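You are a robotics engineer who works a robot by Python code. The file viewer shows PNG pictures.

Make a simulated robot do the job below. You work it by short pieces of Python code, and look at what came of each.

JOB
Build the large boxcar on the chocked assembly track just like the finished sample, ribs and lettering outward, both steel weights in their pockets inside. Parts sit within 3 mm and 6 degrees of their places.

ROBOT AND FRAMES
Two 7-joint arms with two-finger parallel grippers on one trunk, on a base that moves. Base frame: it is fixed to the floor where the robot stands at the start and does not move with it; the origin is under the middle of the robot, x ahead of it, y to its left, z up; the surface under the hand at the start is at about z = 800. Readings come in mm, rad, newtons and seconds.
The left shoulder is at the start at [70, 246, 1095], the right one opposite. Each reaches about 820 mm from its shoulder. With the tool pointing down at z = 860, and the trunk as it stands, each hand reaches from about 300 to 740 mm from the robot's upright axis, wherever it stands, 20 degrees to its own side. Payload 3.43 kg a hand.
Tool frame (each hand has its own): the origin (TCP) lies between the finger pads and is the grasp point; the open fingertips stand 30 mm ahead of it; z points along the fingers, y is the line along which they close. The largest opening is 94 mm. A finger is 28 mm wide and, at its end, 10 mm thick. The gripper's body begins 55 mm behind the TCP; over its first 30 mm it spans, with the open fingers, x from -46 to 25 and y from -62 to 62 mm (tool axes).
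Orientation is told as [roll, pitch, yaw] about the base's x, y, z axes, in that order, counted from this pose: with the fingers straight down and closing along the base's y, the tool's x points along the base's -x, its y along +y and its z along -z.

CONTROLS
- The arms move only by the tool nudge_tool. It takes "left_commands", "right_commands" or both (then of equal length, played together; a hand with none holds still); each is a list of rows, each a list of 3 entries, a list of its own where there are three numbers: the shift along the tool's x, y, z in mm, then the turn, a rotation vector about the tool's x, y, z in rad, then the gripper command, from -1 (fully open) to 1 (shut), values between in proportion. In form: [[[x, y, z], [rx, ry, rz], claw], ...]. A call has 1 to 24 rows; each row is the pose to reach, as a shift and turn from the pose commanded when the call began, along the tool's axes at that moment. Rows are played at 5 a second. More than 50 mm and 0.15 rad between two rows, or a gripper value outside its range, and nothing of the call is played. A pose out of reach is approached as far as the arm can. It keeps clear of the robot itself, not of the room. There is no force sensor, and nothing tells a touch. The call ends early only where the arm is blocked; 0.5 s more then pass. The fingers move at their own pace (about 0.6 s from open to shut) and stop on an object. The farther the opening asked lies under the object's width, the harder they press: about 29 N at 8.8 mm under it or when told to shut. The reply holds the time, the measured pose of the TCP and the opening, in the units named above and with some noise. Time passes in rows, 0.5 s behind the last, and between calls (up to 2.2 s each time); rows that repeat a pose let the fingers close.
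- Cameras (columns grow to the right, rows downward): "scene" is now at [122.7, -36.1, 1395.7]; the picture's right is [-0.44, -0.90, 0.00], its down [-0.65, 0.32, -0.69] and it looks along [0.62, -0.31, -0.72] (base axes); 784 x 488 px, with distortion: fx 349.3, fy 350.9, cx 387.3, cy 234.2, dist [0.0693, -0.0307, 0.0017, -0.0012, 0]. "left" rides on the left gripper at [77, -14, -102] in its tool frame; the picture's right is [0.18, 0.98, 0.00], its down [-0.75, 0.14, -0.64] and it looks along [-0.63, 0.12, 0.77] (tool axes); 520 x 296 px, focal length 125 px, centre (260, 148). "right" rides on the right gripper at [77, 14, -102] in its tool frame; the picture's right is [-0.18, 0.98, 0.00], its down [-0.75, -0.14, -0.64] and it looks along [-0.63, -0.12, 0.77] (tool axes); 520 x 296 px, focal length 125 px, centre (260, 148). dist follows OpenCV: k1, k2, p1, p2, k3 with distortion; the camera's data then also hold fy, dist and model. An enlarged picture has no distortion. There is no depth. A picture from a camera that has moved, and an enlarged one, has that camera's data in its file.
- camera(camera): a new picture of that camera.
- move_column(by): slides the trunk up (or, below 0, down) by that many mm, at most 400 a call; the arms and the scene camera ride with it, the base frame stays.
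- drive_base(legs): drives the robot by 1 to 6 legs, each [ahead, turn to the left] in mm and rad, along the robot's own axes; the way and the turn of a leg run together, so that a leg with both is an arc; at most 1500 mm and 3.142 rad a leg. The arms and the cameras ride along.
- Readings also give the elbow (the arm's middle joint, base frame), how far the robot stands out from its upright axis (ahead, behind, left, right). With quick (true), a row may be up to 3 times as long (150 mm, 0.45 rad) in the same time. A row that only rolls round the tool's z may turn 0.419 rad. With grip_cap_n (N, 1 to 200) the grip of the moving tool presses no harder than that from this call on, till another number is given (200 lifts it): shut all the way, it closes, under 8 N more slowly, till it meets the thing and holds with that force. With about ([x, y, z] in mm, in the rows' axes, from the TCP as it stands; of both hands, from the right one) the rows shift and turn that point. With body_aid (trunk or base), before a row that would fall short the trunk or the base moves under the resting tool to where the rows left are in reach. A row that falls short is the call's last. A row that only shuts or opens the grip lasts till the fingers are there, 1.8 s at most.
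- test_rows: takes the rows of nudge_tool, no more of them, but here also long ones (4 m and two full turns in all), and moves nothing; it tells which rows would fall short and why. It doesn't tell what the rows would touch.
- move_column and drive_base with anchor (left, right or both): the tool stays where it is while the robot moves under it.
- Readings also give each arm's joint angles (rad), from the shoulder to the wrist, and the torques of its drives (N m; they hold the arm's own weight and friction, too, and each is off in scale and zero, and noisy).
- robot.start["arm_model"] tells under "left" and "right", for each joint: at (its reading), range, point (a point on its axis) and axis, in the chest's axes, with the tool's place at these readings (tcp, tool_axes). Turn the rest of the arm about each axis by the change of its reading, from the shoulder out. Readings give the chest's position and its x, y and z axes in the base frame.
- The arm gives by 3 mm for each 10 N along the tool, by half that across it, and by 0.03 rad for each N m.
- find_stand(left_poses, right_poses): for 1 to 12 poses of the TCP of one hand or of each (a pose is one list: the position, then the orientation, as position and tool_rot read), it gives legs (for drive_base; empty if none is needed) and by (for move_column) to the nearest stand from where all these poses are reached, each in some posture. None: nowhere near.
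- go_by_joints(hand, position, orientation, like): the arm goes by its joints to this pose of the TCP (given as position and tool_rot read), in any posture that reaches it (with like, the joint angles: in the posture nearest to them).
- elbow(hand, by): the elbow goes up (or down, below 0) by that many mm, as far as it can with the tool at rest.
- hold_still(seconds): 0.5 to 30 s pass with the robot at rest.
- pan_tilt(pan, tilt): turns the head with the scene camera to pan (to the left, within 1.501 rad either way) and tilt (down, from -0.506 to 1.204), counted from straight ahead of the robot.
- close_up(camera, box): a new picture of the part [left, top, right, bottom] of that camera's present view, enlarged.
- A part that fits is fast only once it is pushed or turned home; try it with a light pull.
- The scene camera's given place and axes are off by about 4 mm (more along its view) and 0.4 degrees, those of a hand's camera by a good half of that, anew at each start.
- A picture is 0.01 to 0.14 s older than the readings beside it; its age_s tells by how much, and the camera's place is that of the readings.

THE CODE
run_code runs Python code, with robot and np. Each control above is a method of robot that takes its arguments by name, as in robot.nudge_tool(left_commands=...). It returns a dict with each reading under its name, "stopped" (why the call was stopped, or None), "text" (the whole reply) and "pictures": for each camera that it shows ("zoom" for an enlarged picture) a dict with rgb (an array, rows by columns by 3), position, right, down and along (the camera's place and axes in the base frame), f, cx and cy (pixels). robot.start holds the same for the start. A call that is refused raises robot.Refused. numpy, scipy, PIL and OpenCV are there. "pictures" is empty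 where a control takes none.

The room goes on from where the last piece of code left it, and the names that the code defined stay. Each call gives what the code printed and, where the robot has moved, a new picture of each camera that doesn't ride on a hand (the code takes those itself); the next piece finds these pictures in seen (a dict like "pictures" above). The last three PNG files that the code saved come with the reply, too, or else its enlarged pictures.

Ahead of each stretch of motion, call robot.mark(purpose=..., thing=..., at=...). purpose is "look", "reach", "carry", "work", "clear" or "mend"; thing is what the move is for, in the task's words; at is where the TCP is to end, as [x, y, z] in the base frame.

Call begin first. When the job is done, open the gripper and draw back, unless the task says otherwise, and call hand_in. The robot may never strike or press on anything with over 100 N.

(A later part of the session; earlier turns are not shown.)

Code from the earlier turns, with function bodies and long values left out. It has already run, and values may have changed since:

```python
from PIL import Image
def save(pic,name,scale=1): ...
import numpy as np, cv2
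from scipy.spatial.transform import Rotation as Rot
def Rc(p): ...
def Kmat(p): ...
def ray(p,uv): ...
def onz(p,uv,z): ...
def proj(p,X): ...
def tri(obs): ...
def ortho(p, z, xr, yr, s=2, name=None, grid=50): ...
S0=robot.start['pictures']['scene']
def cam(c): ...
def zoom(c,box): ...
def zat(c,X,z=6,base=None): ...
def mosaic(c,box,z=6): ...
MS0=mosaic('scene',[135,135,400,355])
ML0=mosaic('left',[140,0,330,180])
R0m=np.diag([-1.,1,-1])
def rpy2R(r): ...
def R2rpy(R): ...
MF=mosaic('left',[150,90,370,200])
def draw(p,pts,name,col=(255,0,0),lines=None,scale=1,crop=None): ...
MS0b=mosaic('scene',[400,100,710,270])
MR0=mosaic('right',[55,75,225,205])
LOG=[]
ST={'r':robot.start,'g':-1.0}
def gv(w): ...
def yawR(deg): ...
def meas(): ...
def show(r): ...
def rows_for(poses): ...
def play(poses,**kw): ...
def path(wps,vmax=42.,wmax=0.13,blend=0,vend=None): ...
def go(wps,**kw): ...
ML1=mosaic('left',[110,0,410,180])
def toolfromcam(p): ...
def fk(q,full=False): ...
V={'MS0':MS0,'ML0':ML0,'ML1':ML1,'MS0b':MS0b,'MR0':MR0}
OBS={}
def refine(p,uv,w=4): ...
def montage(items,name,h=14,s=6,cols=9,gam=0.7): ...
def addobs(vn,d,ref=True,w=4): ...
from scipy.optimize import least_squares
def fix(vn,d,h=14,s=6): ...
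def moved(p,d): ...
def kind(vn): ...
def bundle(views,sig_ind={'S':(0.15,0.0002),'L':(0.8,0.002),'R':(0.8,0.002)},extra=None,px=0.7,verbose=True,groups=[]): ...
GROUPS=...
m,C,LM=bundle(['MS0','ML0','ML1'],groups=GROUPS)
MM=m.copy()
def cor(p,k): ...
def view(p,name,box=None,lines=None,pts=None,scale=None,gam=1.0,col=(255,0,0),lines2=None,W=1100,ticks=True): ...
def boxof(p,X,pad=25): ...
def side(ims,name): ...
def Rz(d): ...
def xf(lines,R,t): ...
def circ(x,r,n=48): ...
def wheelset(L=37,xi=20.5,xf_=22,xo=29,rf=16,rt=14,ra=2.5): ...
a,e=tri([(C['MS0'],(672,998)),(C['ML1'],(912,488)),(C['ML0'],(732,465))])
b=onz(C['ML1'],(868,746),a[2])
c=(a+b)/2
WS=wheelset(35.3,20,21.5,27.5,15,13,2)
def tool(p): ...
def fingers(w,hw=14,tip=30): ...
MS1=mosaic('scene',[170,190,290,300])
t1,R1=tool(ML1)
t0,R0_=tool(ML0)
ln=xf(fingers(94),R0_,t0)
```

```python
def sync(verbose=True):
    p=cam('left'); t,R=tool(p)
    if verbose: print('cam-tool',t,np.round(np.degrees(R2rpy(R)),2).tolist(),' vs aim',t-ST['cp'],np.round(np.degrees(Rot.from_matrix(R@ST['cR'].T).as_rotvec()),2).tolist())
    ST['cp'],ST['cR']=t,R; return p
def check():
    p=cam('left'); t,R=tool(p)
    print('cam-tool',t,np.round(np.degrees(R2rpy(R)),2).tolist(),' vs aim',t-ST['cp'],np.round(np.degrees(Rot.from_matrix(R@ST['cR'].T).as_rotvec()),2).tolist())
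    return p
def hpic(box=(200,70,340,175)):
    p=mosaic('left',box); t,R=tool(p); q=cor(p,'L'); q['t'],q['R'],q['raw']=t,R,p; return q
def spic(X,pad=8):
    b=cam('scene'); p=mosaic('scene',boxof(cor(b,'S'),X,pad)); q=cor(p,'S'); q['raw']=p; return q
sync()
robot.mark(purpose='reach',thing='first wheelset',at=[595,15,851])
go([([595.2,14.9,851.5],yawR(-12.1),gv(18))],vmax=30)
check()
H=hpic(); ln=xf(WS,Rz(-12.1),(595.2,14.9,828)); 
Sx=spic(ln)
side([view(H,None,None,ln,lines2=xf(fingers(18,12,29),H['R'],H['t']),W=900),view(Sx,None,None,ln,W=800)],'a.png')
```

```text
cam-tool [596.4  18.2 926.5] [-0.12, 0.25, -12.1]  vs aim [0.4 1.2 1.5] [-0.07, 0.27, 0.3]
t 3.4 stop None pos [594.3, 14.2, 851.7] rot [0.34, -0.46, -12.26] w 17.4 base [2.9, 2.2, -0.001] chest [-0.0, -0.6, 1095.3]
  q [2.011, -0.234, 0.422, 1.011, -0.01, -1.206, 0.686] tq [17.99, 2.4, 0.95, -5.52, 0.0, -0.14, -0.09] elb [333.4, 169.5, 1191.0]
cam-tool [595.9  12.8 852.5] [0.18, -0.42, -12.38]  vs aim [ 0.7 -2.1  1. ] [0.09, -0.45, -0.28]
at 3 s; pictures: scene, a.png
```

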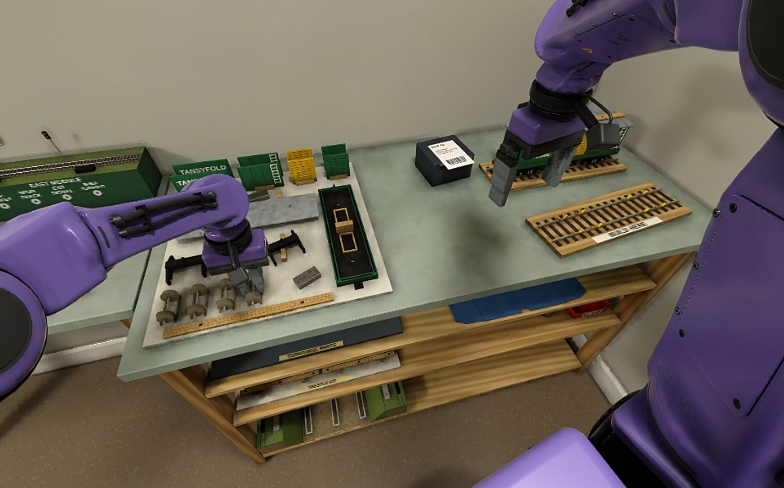

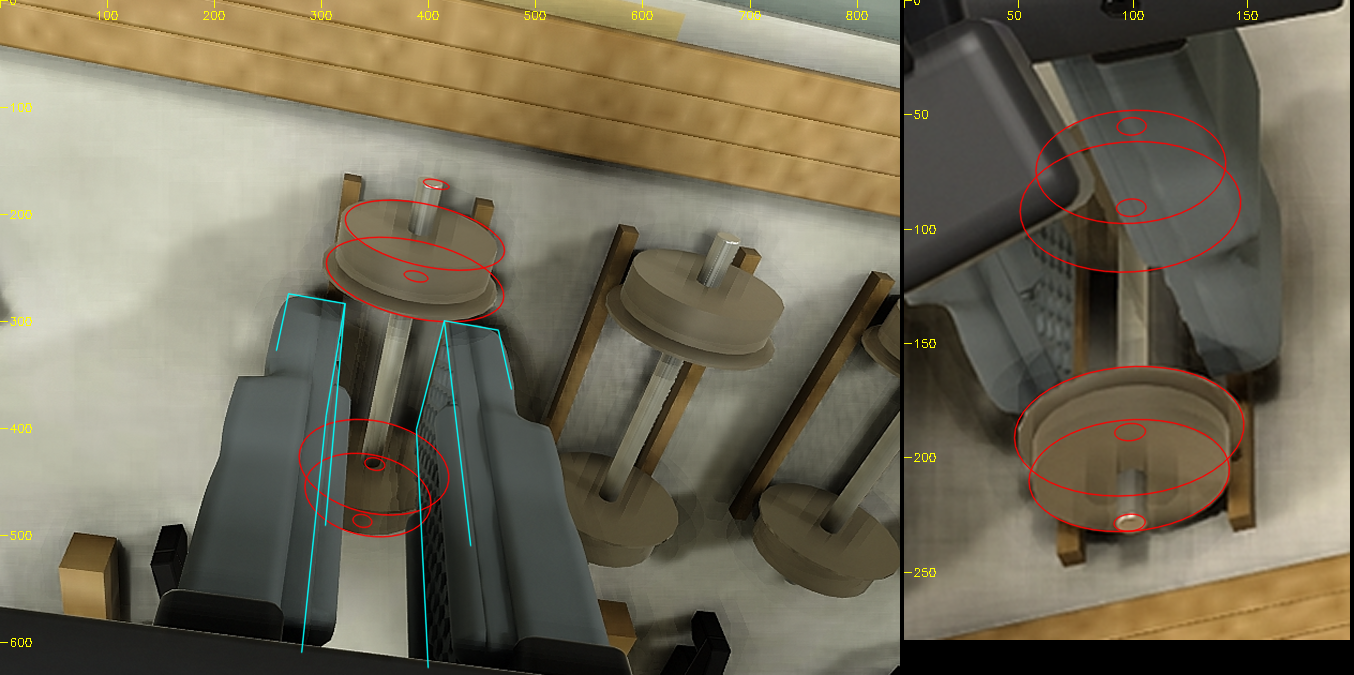

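```python
tp,Rp=tool(ML1)
ST['cp']=np.array([596,17,925.])+(np.array([595.2,14.9,851.5])-tp); ST['cR']=yawR(-12.4)@(Rp.T@yawR(-12.1))
print(ST['cp'],np.degrees(R2rpy(ST['cR'])))
BA=-12.1
def b2w(u,v,z=0): return Rz(BA)@np.array([u,v,z],float)
def w2b(X): return np.array(X,float)@Rz(BA)
cS=cor(MS0b,'S')
for k,(a,b) in dict(bNL=((958,919),(826,84)),bNR=((1704,659),(51,170)),bFR=((1454,488),(287,382)),lbNL=((1159,845),(624,110)),lbNR=((1533,716),(235,153)),lbFL=((1129,816),(644,148)),lbFR=((1497,691),(269,187)),
   railNL=((905,831),(850,173)),railFL=((822,747),(889,268)),railNR=((1627,594),(121,247)),railFR=((1527,528),(216,330)),sNR=((1333,408),(384,467)),sroof=((1368,162),(278,649)),speg=((1185,104),(438,714))).items():
    X,e=tri([(cS,a),(MR0,b)]); print(k,X,w2b(X),e)
S0c=cor(S0,'S')
for uv in [(117,376),(400,312),(690,243)]: print('edge',w2b(onz(S0c,uv,806)))
for uv in [(1320,285),(1780,645),(620,160),(30,243)]: print('wall',w2b(onz(cS,uv,806)))
for uv in [(262,462),(583,368)]: print('leg foot',w2b(onz(S0c,uv,0)))
for k in ['trNL','trNR','rbNL','rbNR','rimNL','rimNR','rimFR','rfNL','rfFL']: print(k,w2b(LM[k]))
```

```text
[594.8  13.7 850. ] [  0.1  -0.3 -12.4]
bNL [ 394.9 -600.4  812.2] [ 512.  -504.3  812.2] [3.83, 3.83]
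bNR [ 357.1 -951.   832.8] [ 548.5 -855.   832.8] [3.48, 3.48]
bFR [ 473.6 -956.7  835.3] [ 663.6 -836.2  835.3] [3.48, 3.48]
lbNL [ 386.9 -692.3  816.8] [ 523.5 -595.8  816.8] [4.15, 4.15]
lbNR [ 367.3 -866.5  828.7] [ 540.7 -770.3  828.7] [4.02, 4.02]
lbFL [ 404.5 -698.5  812.7] [ 541.9 -598.2  812.7] [3.99, 3.99]
lbFR [ 383.2 -867.9  828. ] [ 556.6 -768.3  828. ] [4.02, 4.02]
railNL [ 431.4 -605.6  821.3] [ 548.8 -501.7  821.3] [3.3, 3.3]
railFL [ 483.3 -615.4  814.5] [ 601.6 -500.4  814.5] [2.83, 2.83]
railNR [ 391.1 -943.6  843.6] [ 580.2 -840.7  843.6] [3.57, 3.57]
railFR [ 435.8 -943.2  845.6] [ 623.8 -830.9  845.6] [3.67, 3.67]
sNR [ 533.5 -952.1  840.4] [ 721.2 -819.2  840.4] [3.54, 3.54]
sroof [ 526.9 -856.1  985.6] [ 694.6 -726.6  985.6] [0.48, 0.48]
speg [ 584.6 -827.8  987.6] [ 745.1 -686.9  987.6] [2.81, 2.81]
edge [475.  354.1 806. ]
edge [ 468.8 -125.5  806. ]
edge [ 482.  -796.5  806. ]
wall [ 845.6 -930.5  806. ]
wall [ 565.2 -926.8  806. ]
wall [1047.2 -644.5  806. ]
wall [1046.4 -306.8  806. ]
leg foot [511.2 319.5   0. ]
leg foot [ 518.5 -920.     0. ]
trNL [514.6 322.7 812.8]
trNR [ 514.8 -123.1  812.8]
rbNL [520.  289.9 817.9]
rbNR [520.8  -7.2 817.9]
rimNL [550.8 -17.2 827.6]
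rimNR [ 551.1 -102.   827.6]
rimFR [ 851.7 -100.5  827.6]
rfNL [746.3 295.7 833. ]
rfFL [835.3 296.6 831.5]
at 3 s; pictures: none, as the robot has not moved
```

```python
robot.mark(purpose='reach',thing='first wheelset',at=[595,15,851])
p=ST['cp']+np.array([0,1.5,0]); R=yawR(-12.2)
play([(p,R,gv(10)),(p,R,1.0)])
check()
H=hpic((220,70,306,160))
side([view(H,None,None,xf(WS,Rz(-12.1),(595.2,14.9,828)),W=900)],'a.png')
ps=path([(ST['cp']+[0,0,50],None,None),([540,250,960],yawR(80),None)],blend=0.8)
print(len(ps)); print(robot.test_rows(left_commands=rows_for(ps))['text'])
print(robot.test_rows(right_commands=[[[79,172,0],[0,0,0],-1]])['text'])
```

```text
t 4.1 stop None pos [594.0, 16.3, 851.0] rot [-0.11, 0.23, -12.49] w 2.8 base [2.9, 2.2, -0.001] chest [-0.1, -0.8, 1095.4]
  q [2.0, -0.229, 0.426, 0.998, -0.003, -1.22, 0.682] tq [17.53, 1.84, 0.8, -5.17, 0.06, -0.23, -0.07] elb [334.5, 169.8, 1185.4]
cam-tool [595.2  13.9 850.7] [-0.13, 0.26, -12.43]  vs aim [ 0.4 -1.3  0.8] [-0.07, 0.28, -0.23]
16
every row is in reach
right hand would fall short: row 1 (row 1: the arm would meet the robot's body; short by 137.0 mm and 0.0 rad; another posture of the arm reaches the last pose; with body_aid the robot looks for a place from which the rows are in reach)
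at 4 s; pictures: scene, a.png
```

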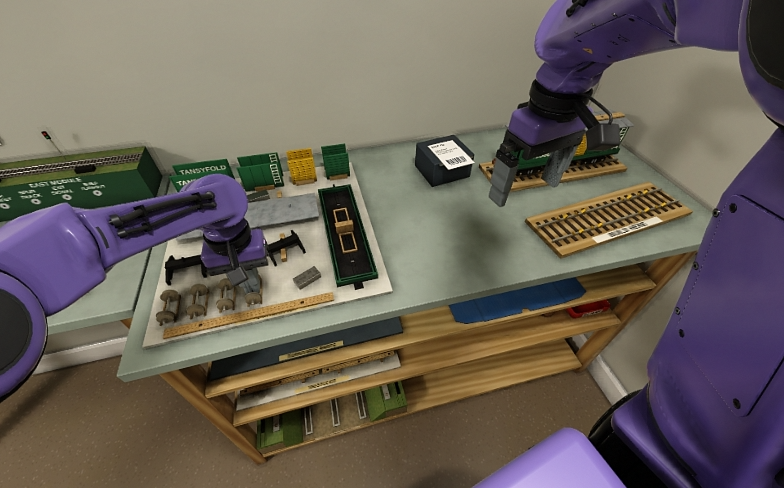

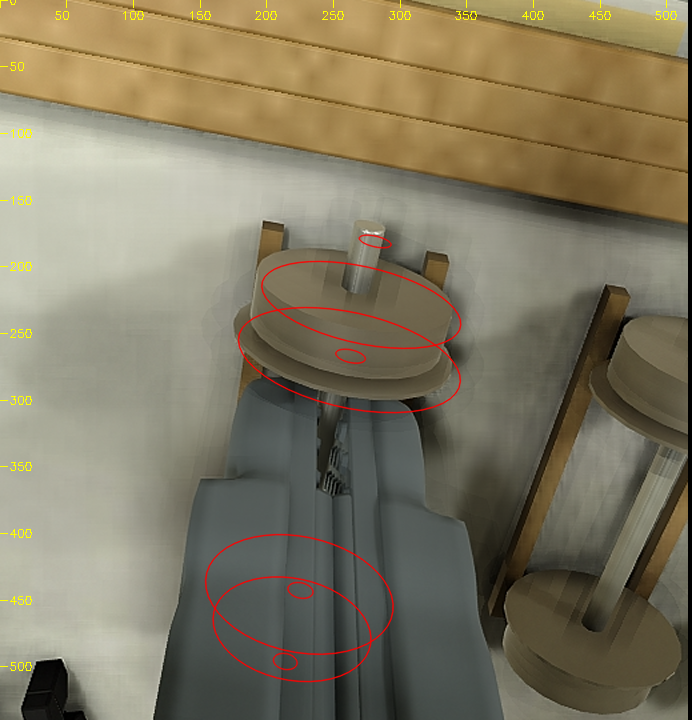

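```python
ln=xf(WS,Rz(-12.1),(595.2,14.9,828)); Sx=spic(ln)
side([view(H,None,(160,140,370,380),ln,W=900),view(Sx,None,None,ln,W=900)],'a.png')
for d in [[0,150,0],[30,130,60],[60,130,100],[40,170,120],[100,100,150],[0,200,100],[100,60,100]]:
    print(d,robot.test_rows(right_commands=[[d,[0,0,0],-1]])['text'])
```

```text
[0, 150, 0] right hand would fall short: row 1 (row 1: the arm would meet the robot's body; short by 75.0 mm and 0.0 rad; another posture of the arm reaches the last pose; with body_aid the robot looks for a place from which the rows are in reach)
[30, 130, 60] right hand would fall short: row 1 (row 1: the arm would meet the robot's body; short by 63.0 mm and 0.0 rad; another posture of the arm reaches the last pose; with body_aid the robot looks for a place from which the rows are in reach)
[60, 130, 100] right hand would fall short: row 1 (row 1: the arm would meet the robot's body; short by 82.0 mm and 0.0 rad; another posture of the arm reaches the last pose; with body_aid the robot looks for a place from which the rows are in reach)
[40, 170, 120] right hand would fall short: row 1 (row 1: the arm would meet the robot's body; short by 96.0 mm and 0.0 rad; another posture of the arm reaches the last pose; with body_aid the robot looks for a place from which the rows are in reach)
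[100, 100, 150] every row is in reach
[0, 200, 100] right hand would fall short: row 1 (row 1: the arm would meet the robot's body; short by 83.0 mm and 0.0 rad; another posture of the arm reaches the last pose; with body_aid the robot looks for a place from which the rows are in reach)
[100, 60, 100] right hand would fall short: row 1 (row 1: the arm would meet the robot's body; short by 45.0 mm and 0.0 rad; the last pose is in reach with the trunk moved by -50.0 mm; with body_aid the robot looks for a place from which the rows are in reach)
at 4 s; pictures: scene, a.png
```

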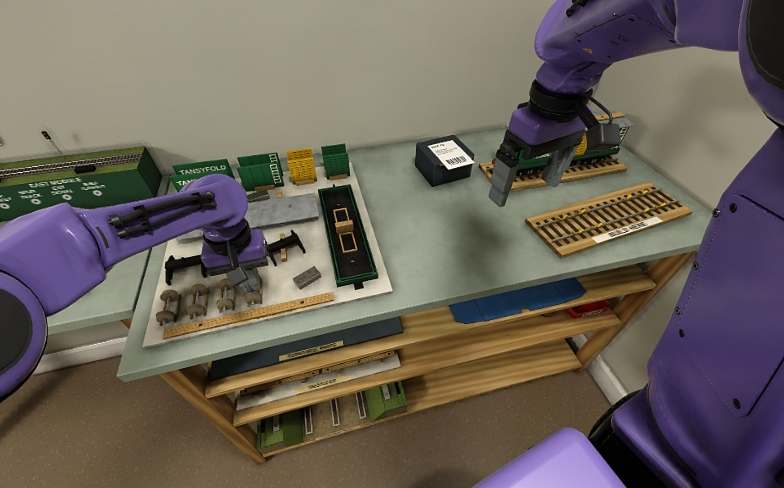

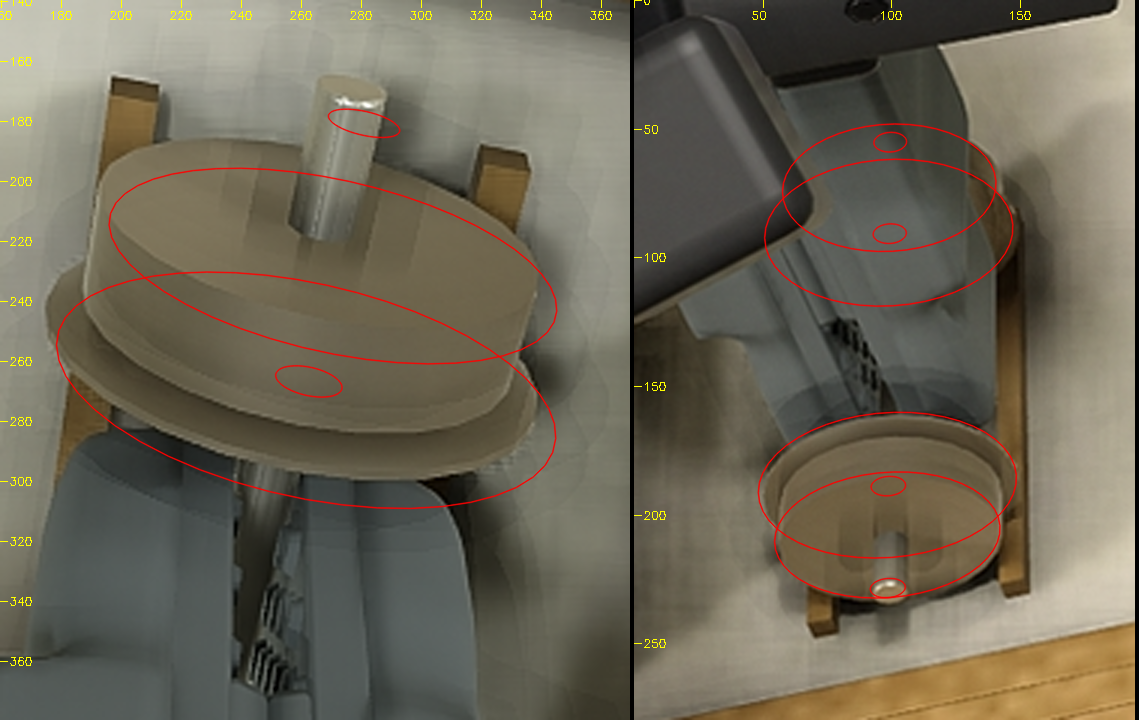

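```python
for tgt in [(300,-380,1060),(280,-400,1040),(250,-400,1020),(200,-420,1000),(150,-430,950),(330,-330,1020),(340,-300,1010),(350,-280,1020),(310,-350,1030),(180,-420,900),(380,-250,1020)]:
    d=R0m.T@(np.array(tgt)-[409.2,-421.8,1072.5])
    print(tgt,int(np.hypot(*tgt[:2])),robot.test_rows(right_commands=[[d.tolist(),[0,0,0],-1]])['text'][:130])
```

```text
(300, -380, 1060) 484 right hand would fall short: row 1 (row 1: the arm would meet the robot's body; short by 61.0 mm and 0.0 rad; another posture of t
(280, -400, 1040) 488 right hand would fall short: row 1 (row 1: the arm would meet the robot's body; short by 63.0 mm and 0.0 rad; another posture of t
(250, -400, 1020) 471 right hand would fall short: row 1 (row 1: the arm would meet the robot's body; short by 90.0 mm and 0.0 rad; another posture of t
(200, -420, 1000) 465 right hand would fall short: row 1 (row 1: the arm would meet the robot's body; short by 124.0 mm and 0.0 rad; the last pose is in
(150, -430, 950) 455 right hand would fall short: row 1 (row 1: the arm would meet the robot's body; short by 148.0 mm and 0.0 rad; the last pose is in
(330, -330, 1020) 466 right hand would fall short: row 1 (row 1: the arm would meet the robot's body; short by 69.0 mm and 0.0 rad; another posture of t
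(340, -300, 1010) 453 right hand would fall short: row 1 (row 1: the arm would meet the robot's body; short by 86.0 mm and 0.0 rad; another posture of t
(350, -280, 1020) 448 right hand would fall short: row 1 (row 1: the arm would meet the robot's body; short by 98.0 mm and 0.0 rad; another posture of t
(310, -350, 1030) 467 right hand would fall short: row 1 (row 1: the arm would meet the robot's body; short by 70.0 mm and 0.0 rad; another posture of t
(180, -420, 900) 456 right hand would fall short: row 1 (row 1: joint 1, 4 at its end (1 is at the shoulder); short by 85.0 mm and 0.0 rad; the last po
(380, -250, 1020) 454 right hand would fall short: row 1 (row 1: the arm would meet the robot's body; short by 105.0 mm and 0.0 rad; another posture of
at 4 s; pictures: scene
```

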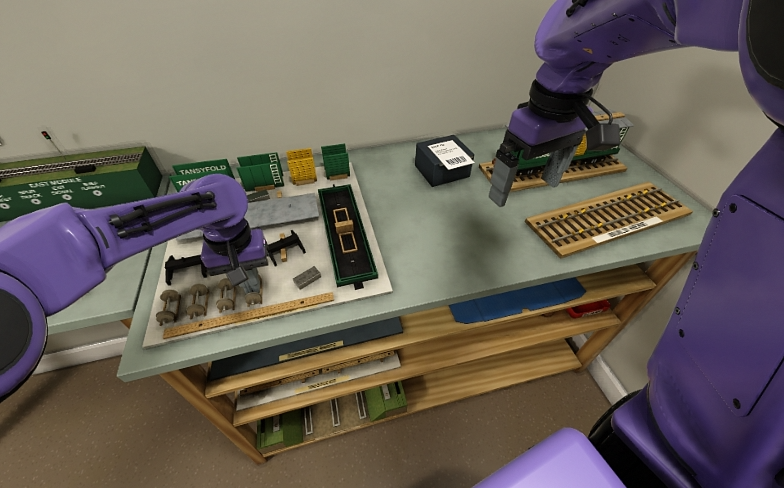

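```python
ps=path([(ST['cp']+[0,0,50],None,None),([540,250,960],yawR(80),None)],blend=0.8)
n=len(ps)
dR=R0m.T@(np.array([398,-352,1050])-[409.2,-421.8,1072.5])
rr=[]
for k in range(1,n+1):
    a=0.5-0.5*np.cos(np.pi*k/n); rr.append([(dR*a).tolist(),[0,0,float(0.7*a)],-1])
tt=robot.test_rows(left_commands=rows_for(ps),right_commands=rr)['text']; print(tt)
if tt.startswith('every'):
    robot.mark(purpose='carry',thing='first wheelset',at=[540,250,960])
    r=robot.nudge_tool(left_commands=rows_for(ps),right_commands=rr); ST['r']=r; LOG.append(r); ST['cp'],ST['cR'],ST['g']=ps[-1]
    print(r['text']); check()
```

```text
every row is in reach
t: 7.9
left_position: [539.9, 250.0, 961.1]
left_tool_rot: [-0.003, -0.004, 1.397]
left_gripper_width: 2.8
left_joint angles: [2.573, -0.007, -0.014, 1.634, 0.309, -1.098, 1.679]
left_joint torques: [14.2, -0.6, -1.36, -5.95, 0.12, -0.25, -0.09]
left_elbow: [252.1, 243.2, 1322.4]
right_position: [396.7, -351.9, 1049.3]
right_tool_rot: [-0.001, 0.0, -0.7]
right_gripper_width: 94.3
right_joint angles: [2.957, -0.333, -0.513, 2.066, 0.792, -1.309, 0.386]
right_joint torques: [6.45, 0.37, -2.55, -9.05, 0.11, -0.08, -0.03]
right_elbow: [147.9, -165.1, 1365.3]
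left joints allow a turn about the tool's z of: [5.76, -1.571]
right joints allow a turn about the tool's z of: [0.0, -3.316]
trunk travel left (down, up): [-675.0, 165.0]
robot x, y, heading: [2.9, 2.2, -0.001]
stands out: [590.0, 272.0, 309.0, 409.0]
chest position: [-0.0, -0.9, 1095.5]
chest axes: [[1.0, 0.0, -0.0001], [0.0, 1.0, 0.0003], [0.0001, -0.0003, 1.0]]
head pan, tilt: [-0.461, 0.81]
cam-tool [539.4 249.4 959.9] [-0.06, -0.09, 80.06]  vs aim [-0.6 -0.6 -0.1] [0.07, -0.07, 0.06]
at 8 s; pictures: scene
```

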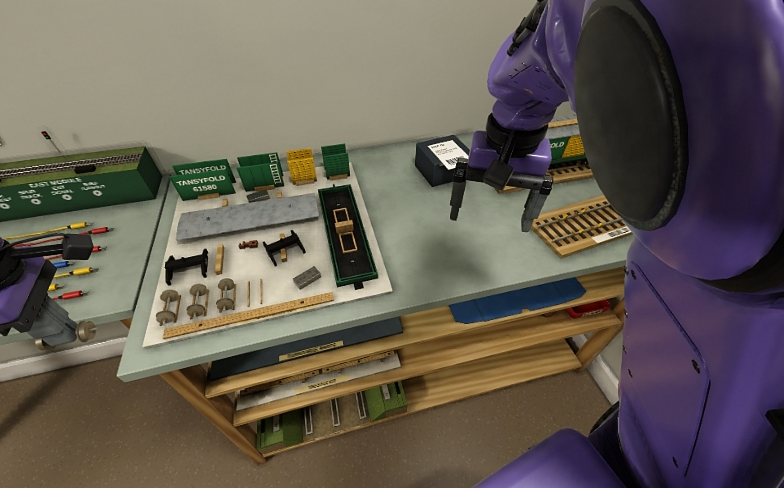

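```python
MS2=mosaic('scene',[135,135,400,355]); V['MS2']=MS2
ML2=mosaic('left',[130,0,420,185]); V['ML2']=ML2; save(ML2,'a.png')
MS2w=mosaic('scene',[20,300,110,365]); save(MS2w,'b.png')
def pose2d(r):
    c=r['chest position']; ax=r['chest axes'][0]; return np.array(c[:2],float),np.degrees(np.arctan2(ax[1],ax[0]))
def drive(legs,**kw):
    c0,h0=pose2d(ST['r'])
    r=robot.drive_base(legs=[[float(a),float(b)] for a,b in legs],**kw); ST['r']=r; LOG.append(r)
    c1,h1=pose2d(r); Rr=Rz(h1-h0)
    if not kw.get('anchor'):
        ST['cp']=Rr@(ST['cp']-np.r_[c0,0])+np.r_[c1,0]; ST['cR']=Rr@ST['cR']
    show(r); print('  bench u,v',w2b(np.r_[c1,0])[:2],'heading',round(h1-BA,2))
    if r['stopped']: print(r['text'])
    return r
robot.mark(purpose='carry',thing='first wheelset',at=[400,-690,960])
r=drive([[0,-0.98]]); check()
```

```text
t 10.8 stop None pos [515.9, -294.0, 958.9] rot [-0.11, -0.11, 25.27] w 2.8 base [-2.8, 1.8, -0.951] chest [0.3, -0.5, 1095.4]
  q [2.573, -0.005, -0.014, 1.634, 0.309, -1.096, 1.677] tq [14.69, -0.62, -1.08, -5.82, 0.06, -0.28, -0.08] elb [343.6, -62.6, 1321.2]
  bench u,v [ 0.4 -0.4] heading -42.55
cam-tool [ 518.2 -295.6  958.8] [-0.08, -0.0, 25.27]  vs aim [ 0.8  0.2 -1.2] [-0.07, -0.04, -0.08]
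at 11 s; pictures: scene, a.png, b.png
```

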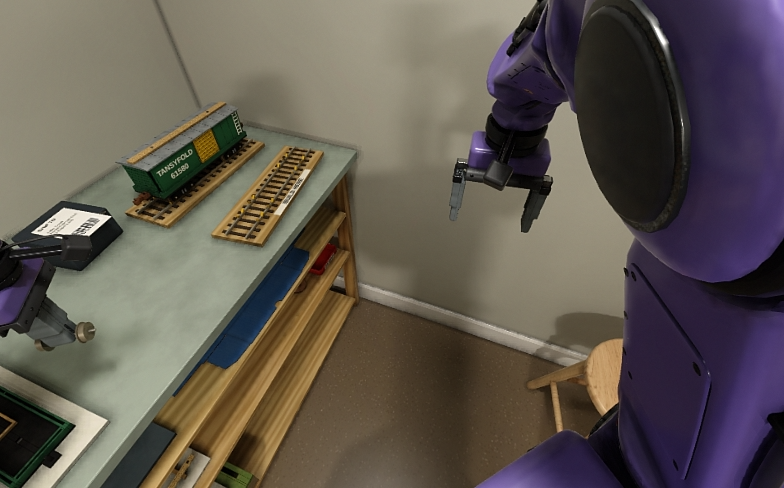

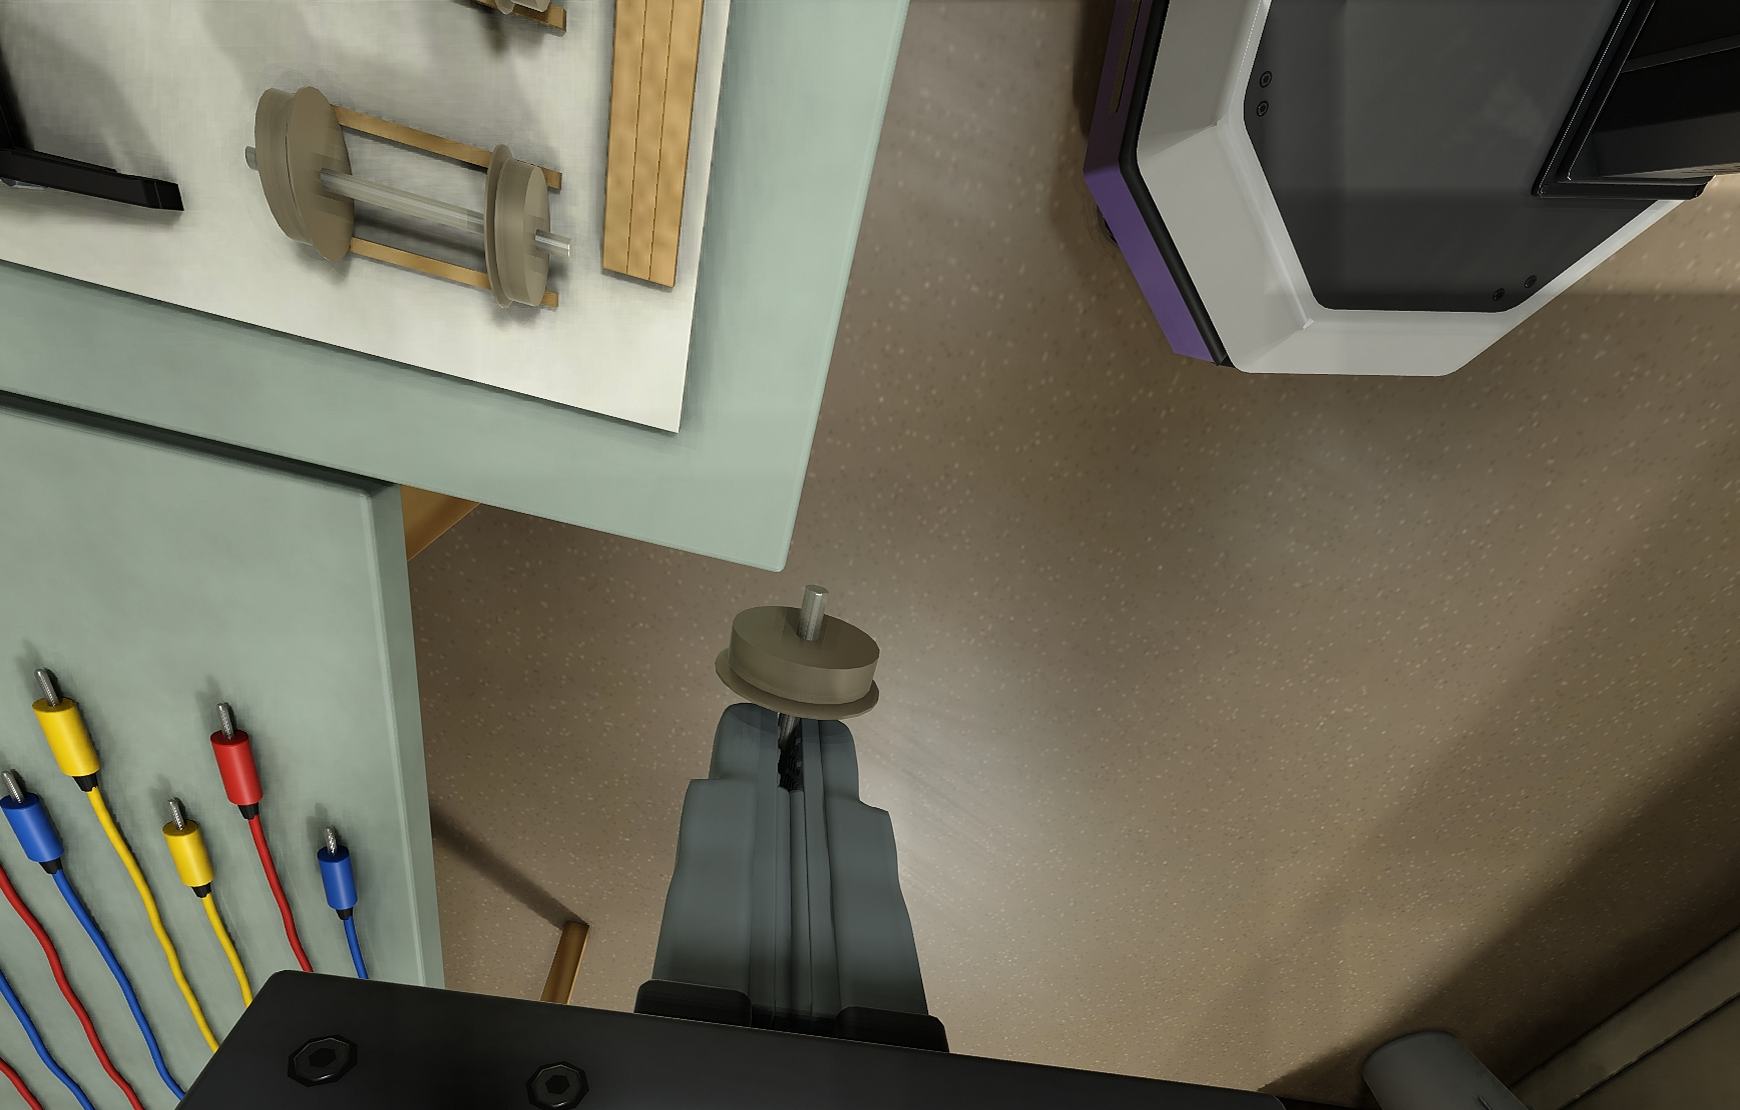

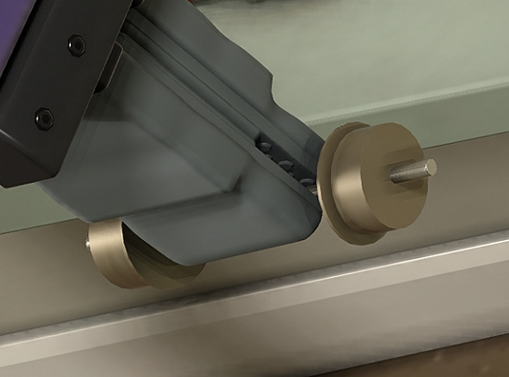

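```python
S3=cor(cam('scene'),'S')
for nm,uv,z in [('stool foot',(529,386),0),('stool seat',(586,372),450),('stool seat',(586,372),600),('seat far',(612,339),450),('seat far',(612,339),600),('skirt',(360,298),0),('skirt',(550,365),0),('bench corner',(358,150),806)]:
    print(nm,z,w2b(onz(S3,uv,z)))
c2=cor(ML2,'L')
for uv in [(1085,178),(1175,352),(1225,367),(1445,376),(1138,160),(1240,371)]:
    print(uv,[onz(c2,uv,z)[:2] for z in (50,200,300)])
MS3=mosaic('scene',[105,90,335,255]); V['MS3']=MS3; save(MS3,'a.png')
z=zoom('scene',[500,310,660,450]); save(z,'b.png')
```

```text
stool foot 0 [-258.5 -804.2    0. ]
stool seat 450 [-291.1 -674.   450. ]
stool seat 600 [-234.4 -584.3  600. ]
seat far 450 [-360.8 -802.7  450. ]
seat far 600 [-293.  -692.6  600. ]
skirt 0 [ 512.1 -930.9    0. ]
skirt 0 [-329.4 -919.8    0. ]
bench corner 806 [ 472.5 -934.7  806. ]
(1085, 178) [array([243.1, 107.3]), array([287.1, 116.8]), array([316.3, 123.2])]
(1175, 352) [array([106.2, 244.9]), array([170.4, 234. ]), array([213.3, 226.8])]
(1225, 367) [array([ 46. , 257.7]), array([119.1, 245. ]), array([167.9, 236.5])]
(1445, 376) [array([-202.9,  262.9]), array([-92.9, 249.3]), array([-19.5, 240.3])]
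(1138, 160) [array([195.3,  94. ]), array([246.3, 105.5]), array([280.3, 113.2])]
(1240, 371) [array([ 27.8, 261.2]), array([103.7, 247.9]), array([154.2, 239.1])]
at 11 s; pictures: a.png, b.png
```

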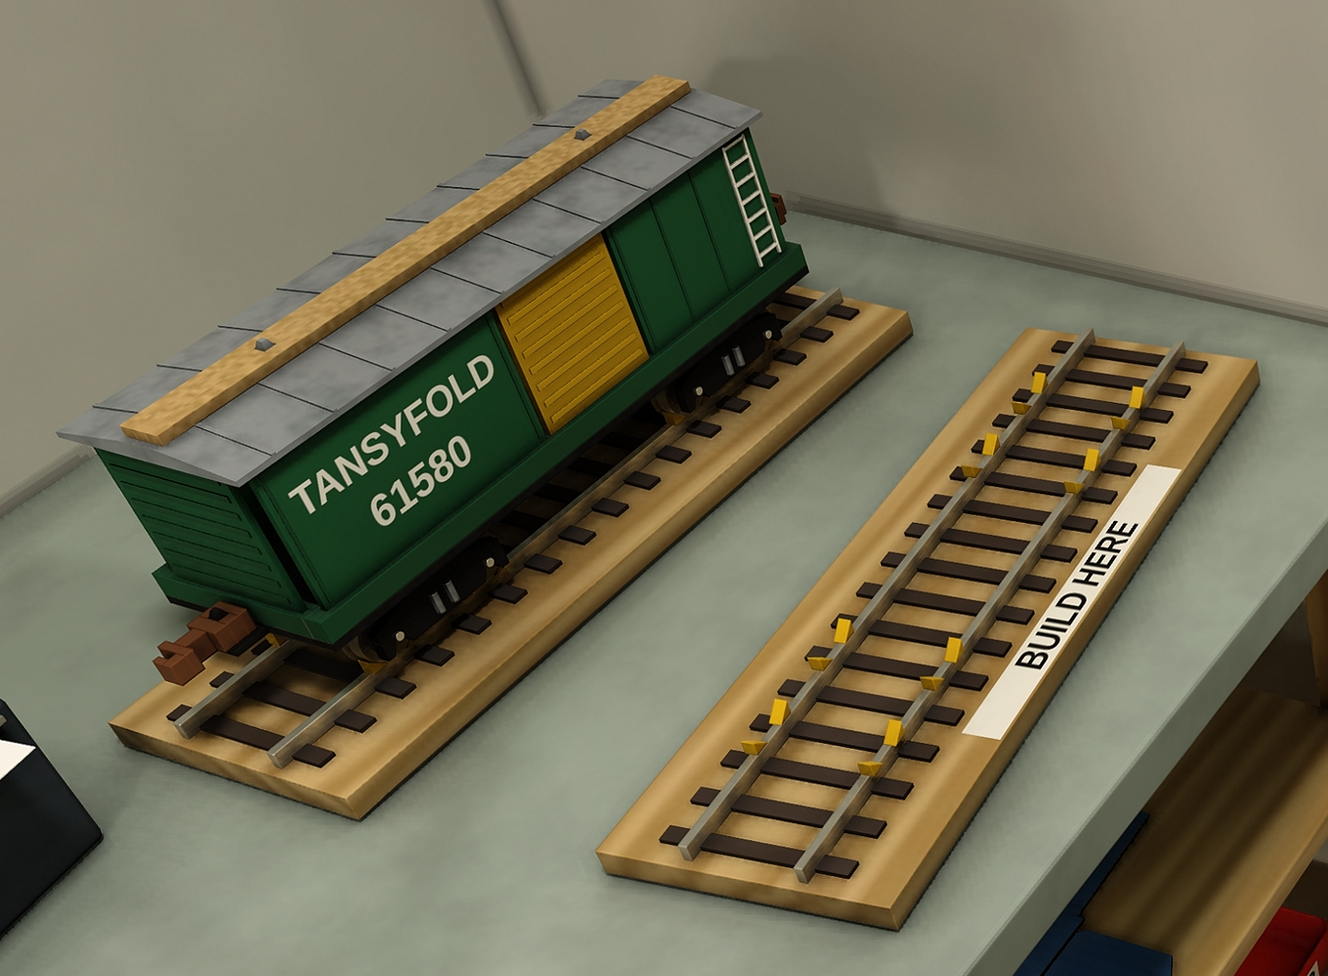

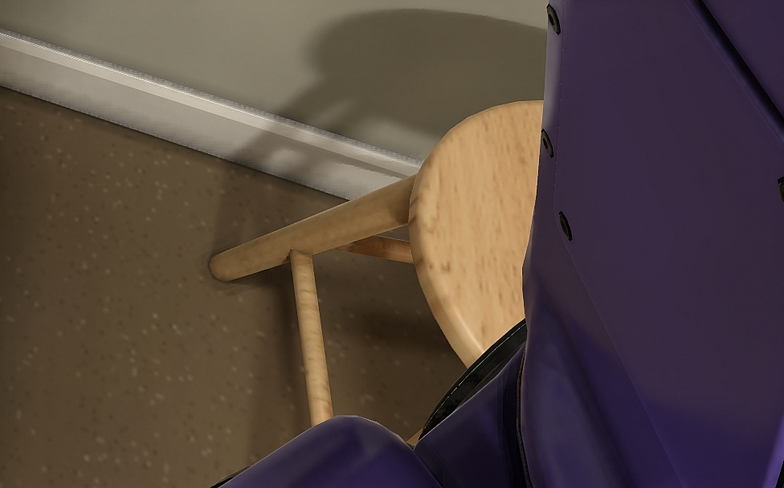

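```python
view(MS2,'a.png',(180,150,1100,520),W=1600,gam=0.8)
view(MF,'b.png',(360,220,800,510),W=1400,gam=0.8)
z=zoom('scene',[200,230,360,400]); save(z,'c.png')
```

```text
at 11 s; pictures: a.png, b.png, c.png
```

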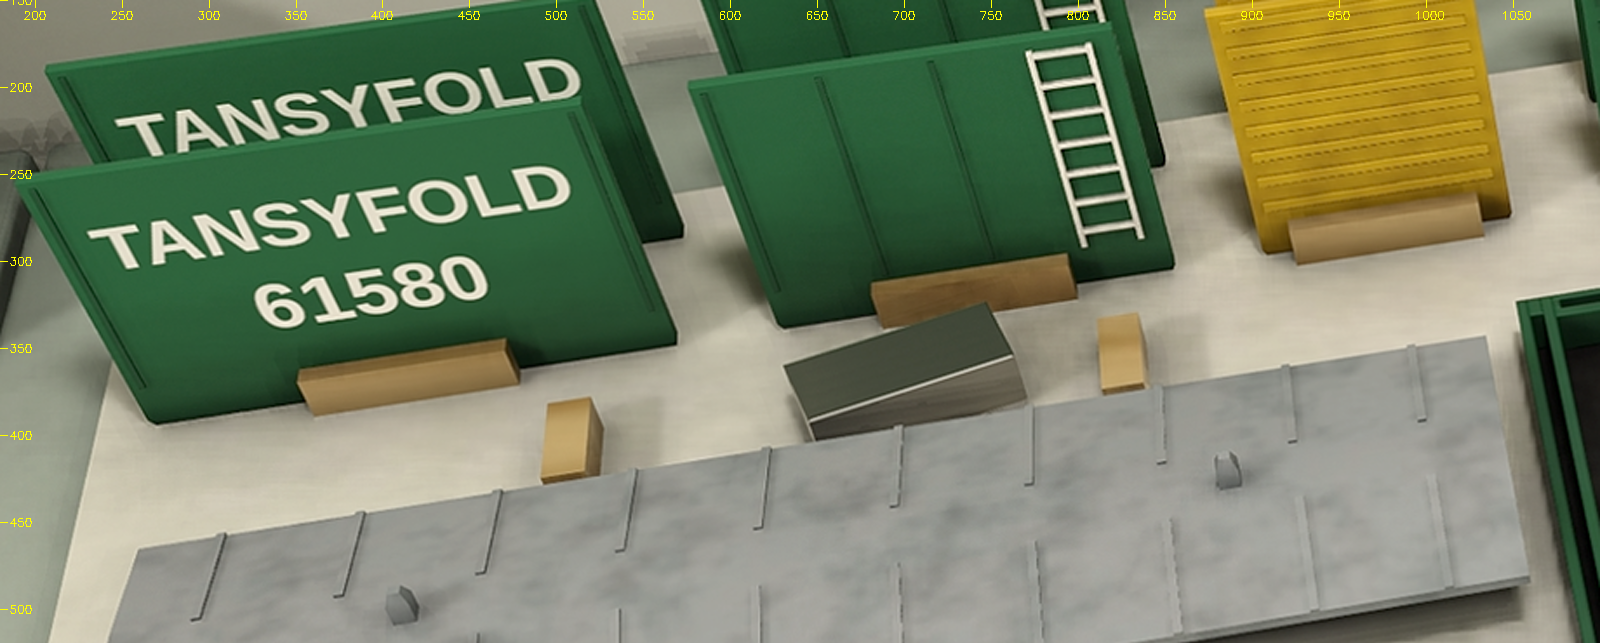

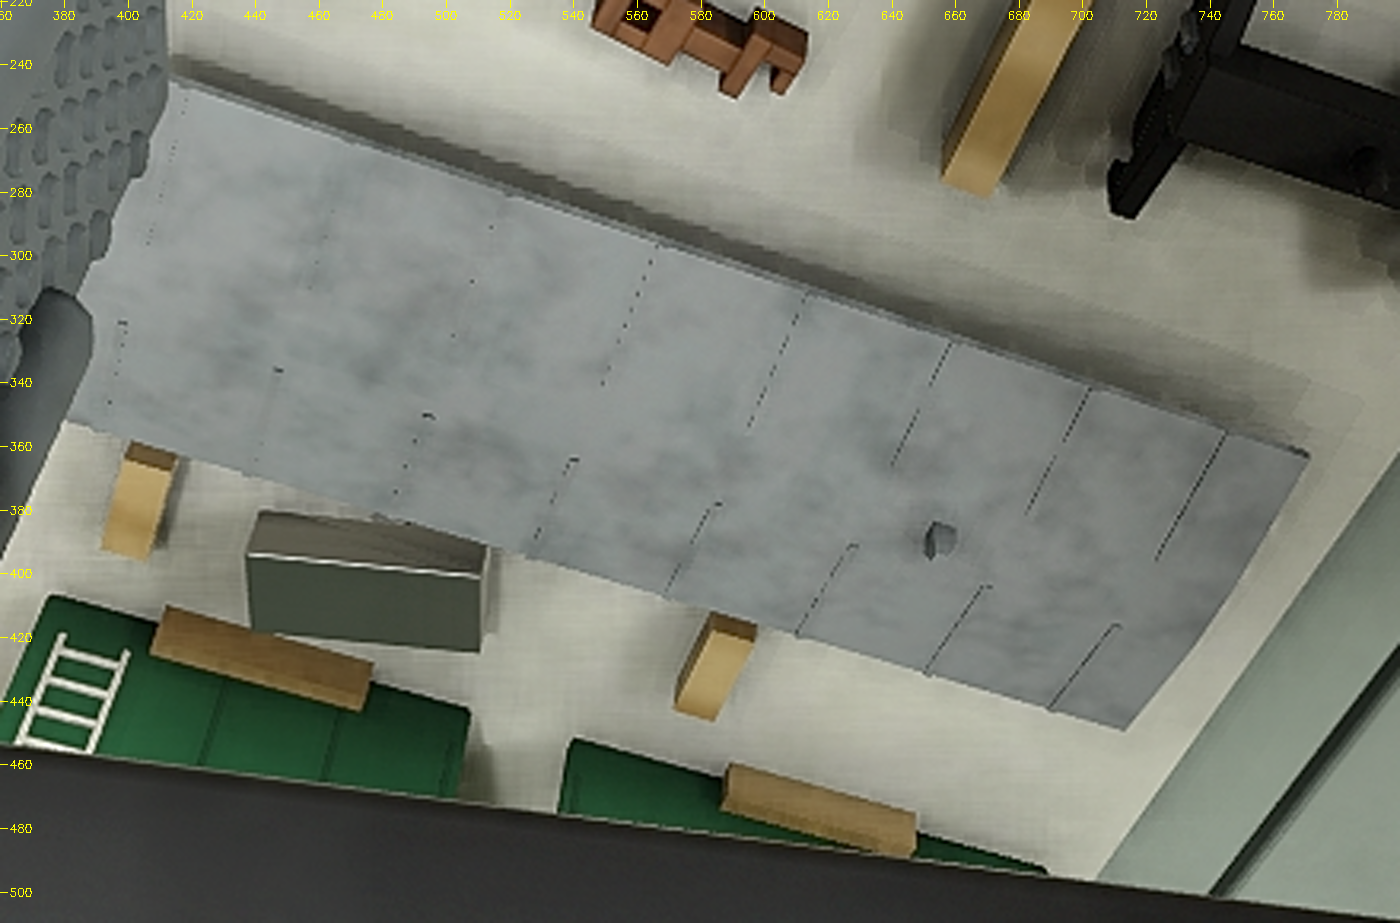

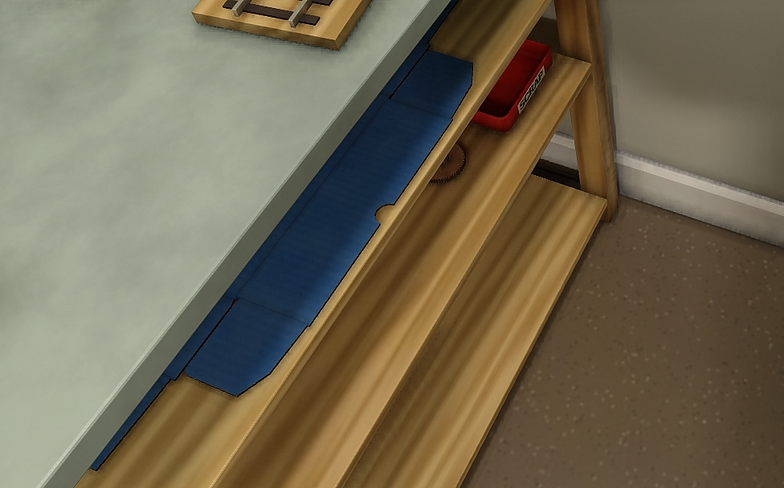

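```python
robot.mark(purpose='carry',thing='first wheelset',at=b2w(542,-735,960).tolist())
r=drive([[325,-0.585]])
robot.mark(purpose='look',thing='assembly track',at=ST['cp'].tolist())
r=robot.pan_tilt(pan=0.6,tilt=0.87); ST['r']=r; print(r['head pan, tilt'],r['stands out'])
check()
```

```text
t 13.7 stop None pos [355.0, -837.8, 959.8] rot [-0.06, -0.06, -9.4] w 2.8 base [99.9, -301.8, -1.559] chest [99.6, -300.9, 1095.4]
  q [2.571, -0.005, -0.014, 1.632, 0.311, -1.098, 1.676] tq [14.92, -0.8, -1.05, -5.52, 0.04, -0.1, -0.11] elb [347.1, -548.2, 1323.9]
  bench u,v [ 160.5 -273.3] heading -77.3
[0.6, 0.869] [591.0, 272.0, 309.0, 409.0]
cam-tool [ 354.9 -839.3  959. ] [-0.05, -0.02, -9.46]  vs aim [-1.3 -1.1 -1. ] [-0.05, -0.01, -0.06]
at 15 s; pictures: scene
```

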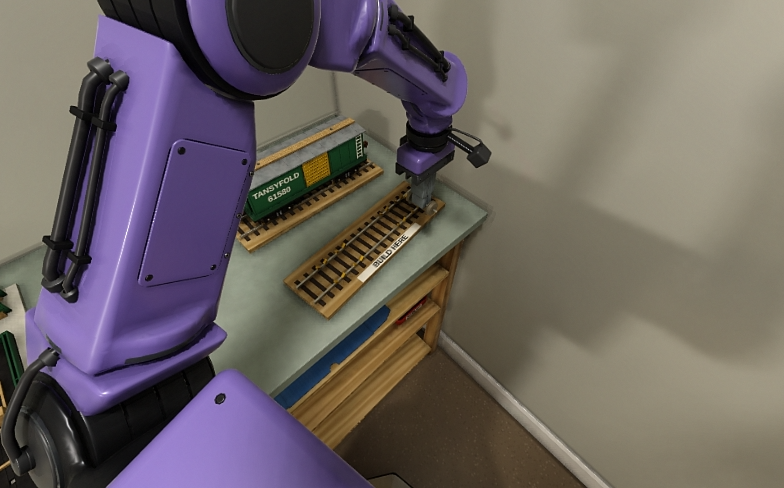

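```python
MS4=mosaic('scene',[230,110,460,325]); V['MS4']=MS4; save(MS4,'a.png')
ML3=mosaic('left',[150,60,430,200]); V['ML3']=ML3; save(ML3,'b.png')
print(MS4['position'])
```

```text
[ 144.1 -415.9 1391.1]
at 15 s; pictures: a.png, b.png
```

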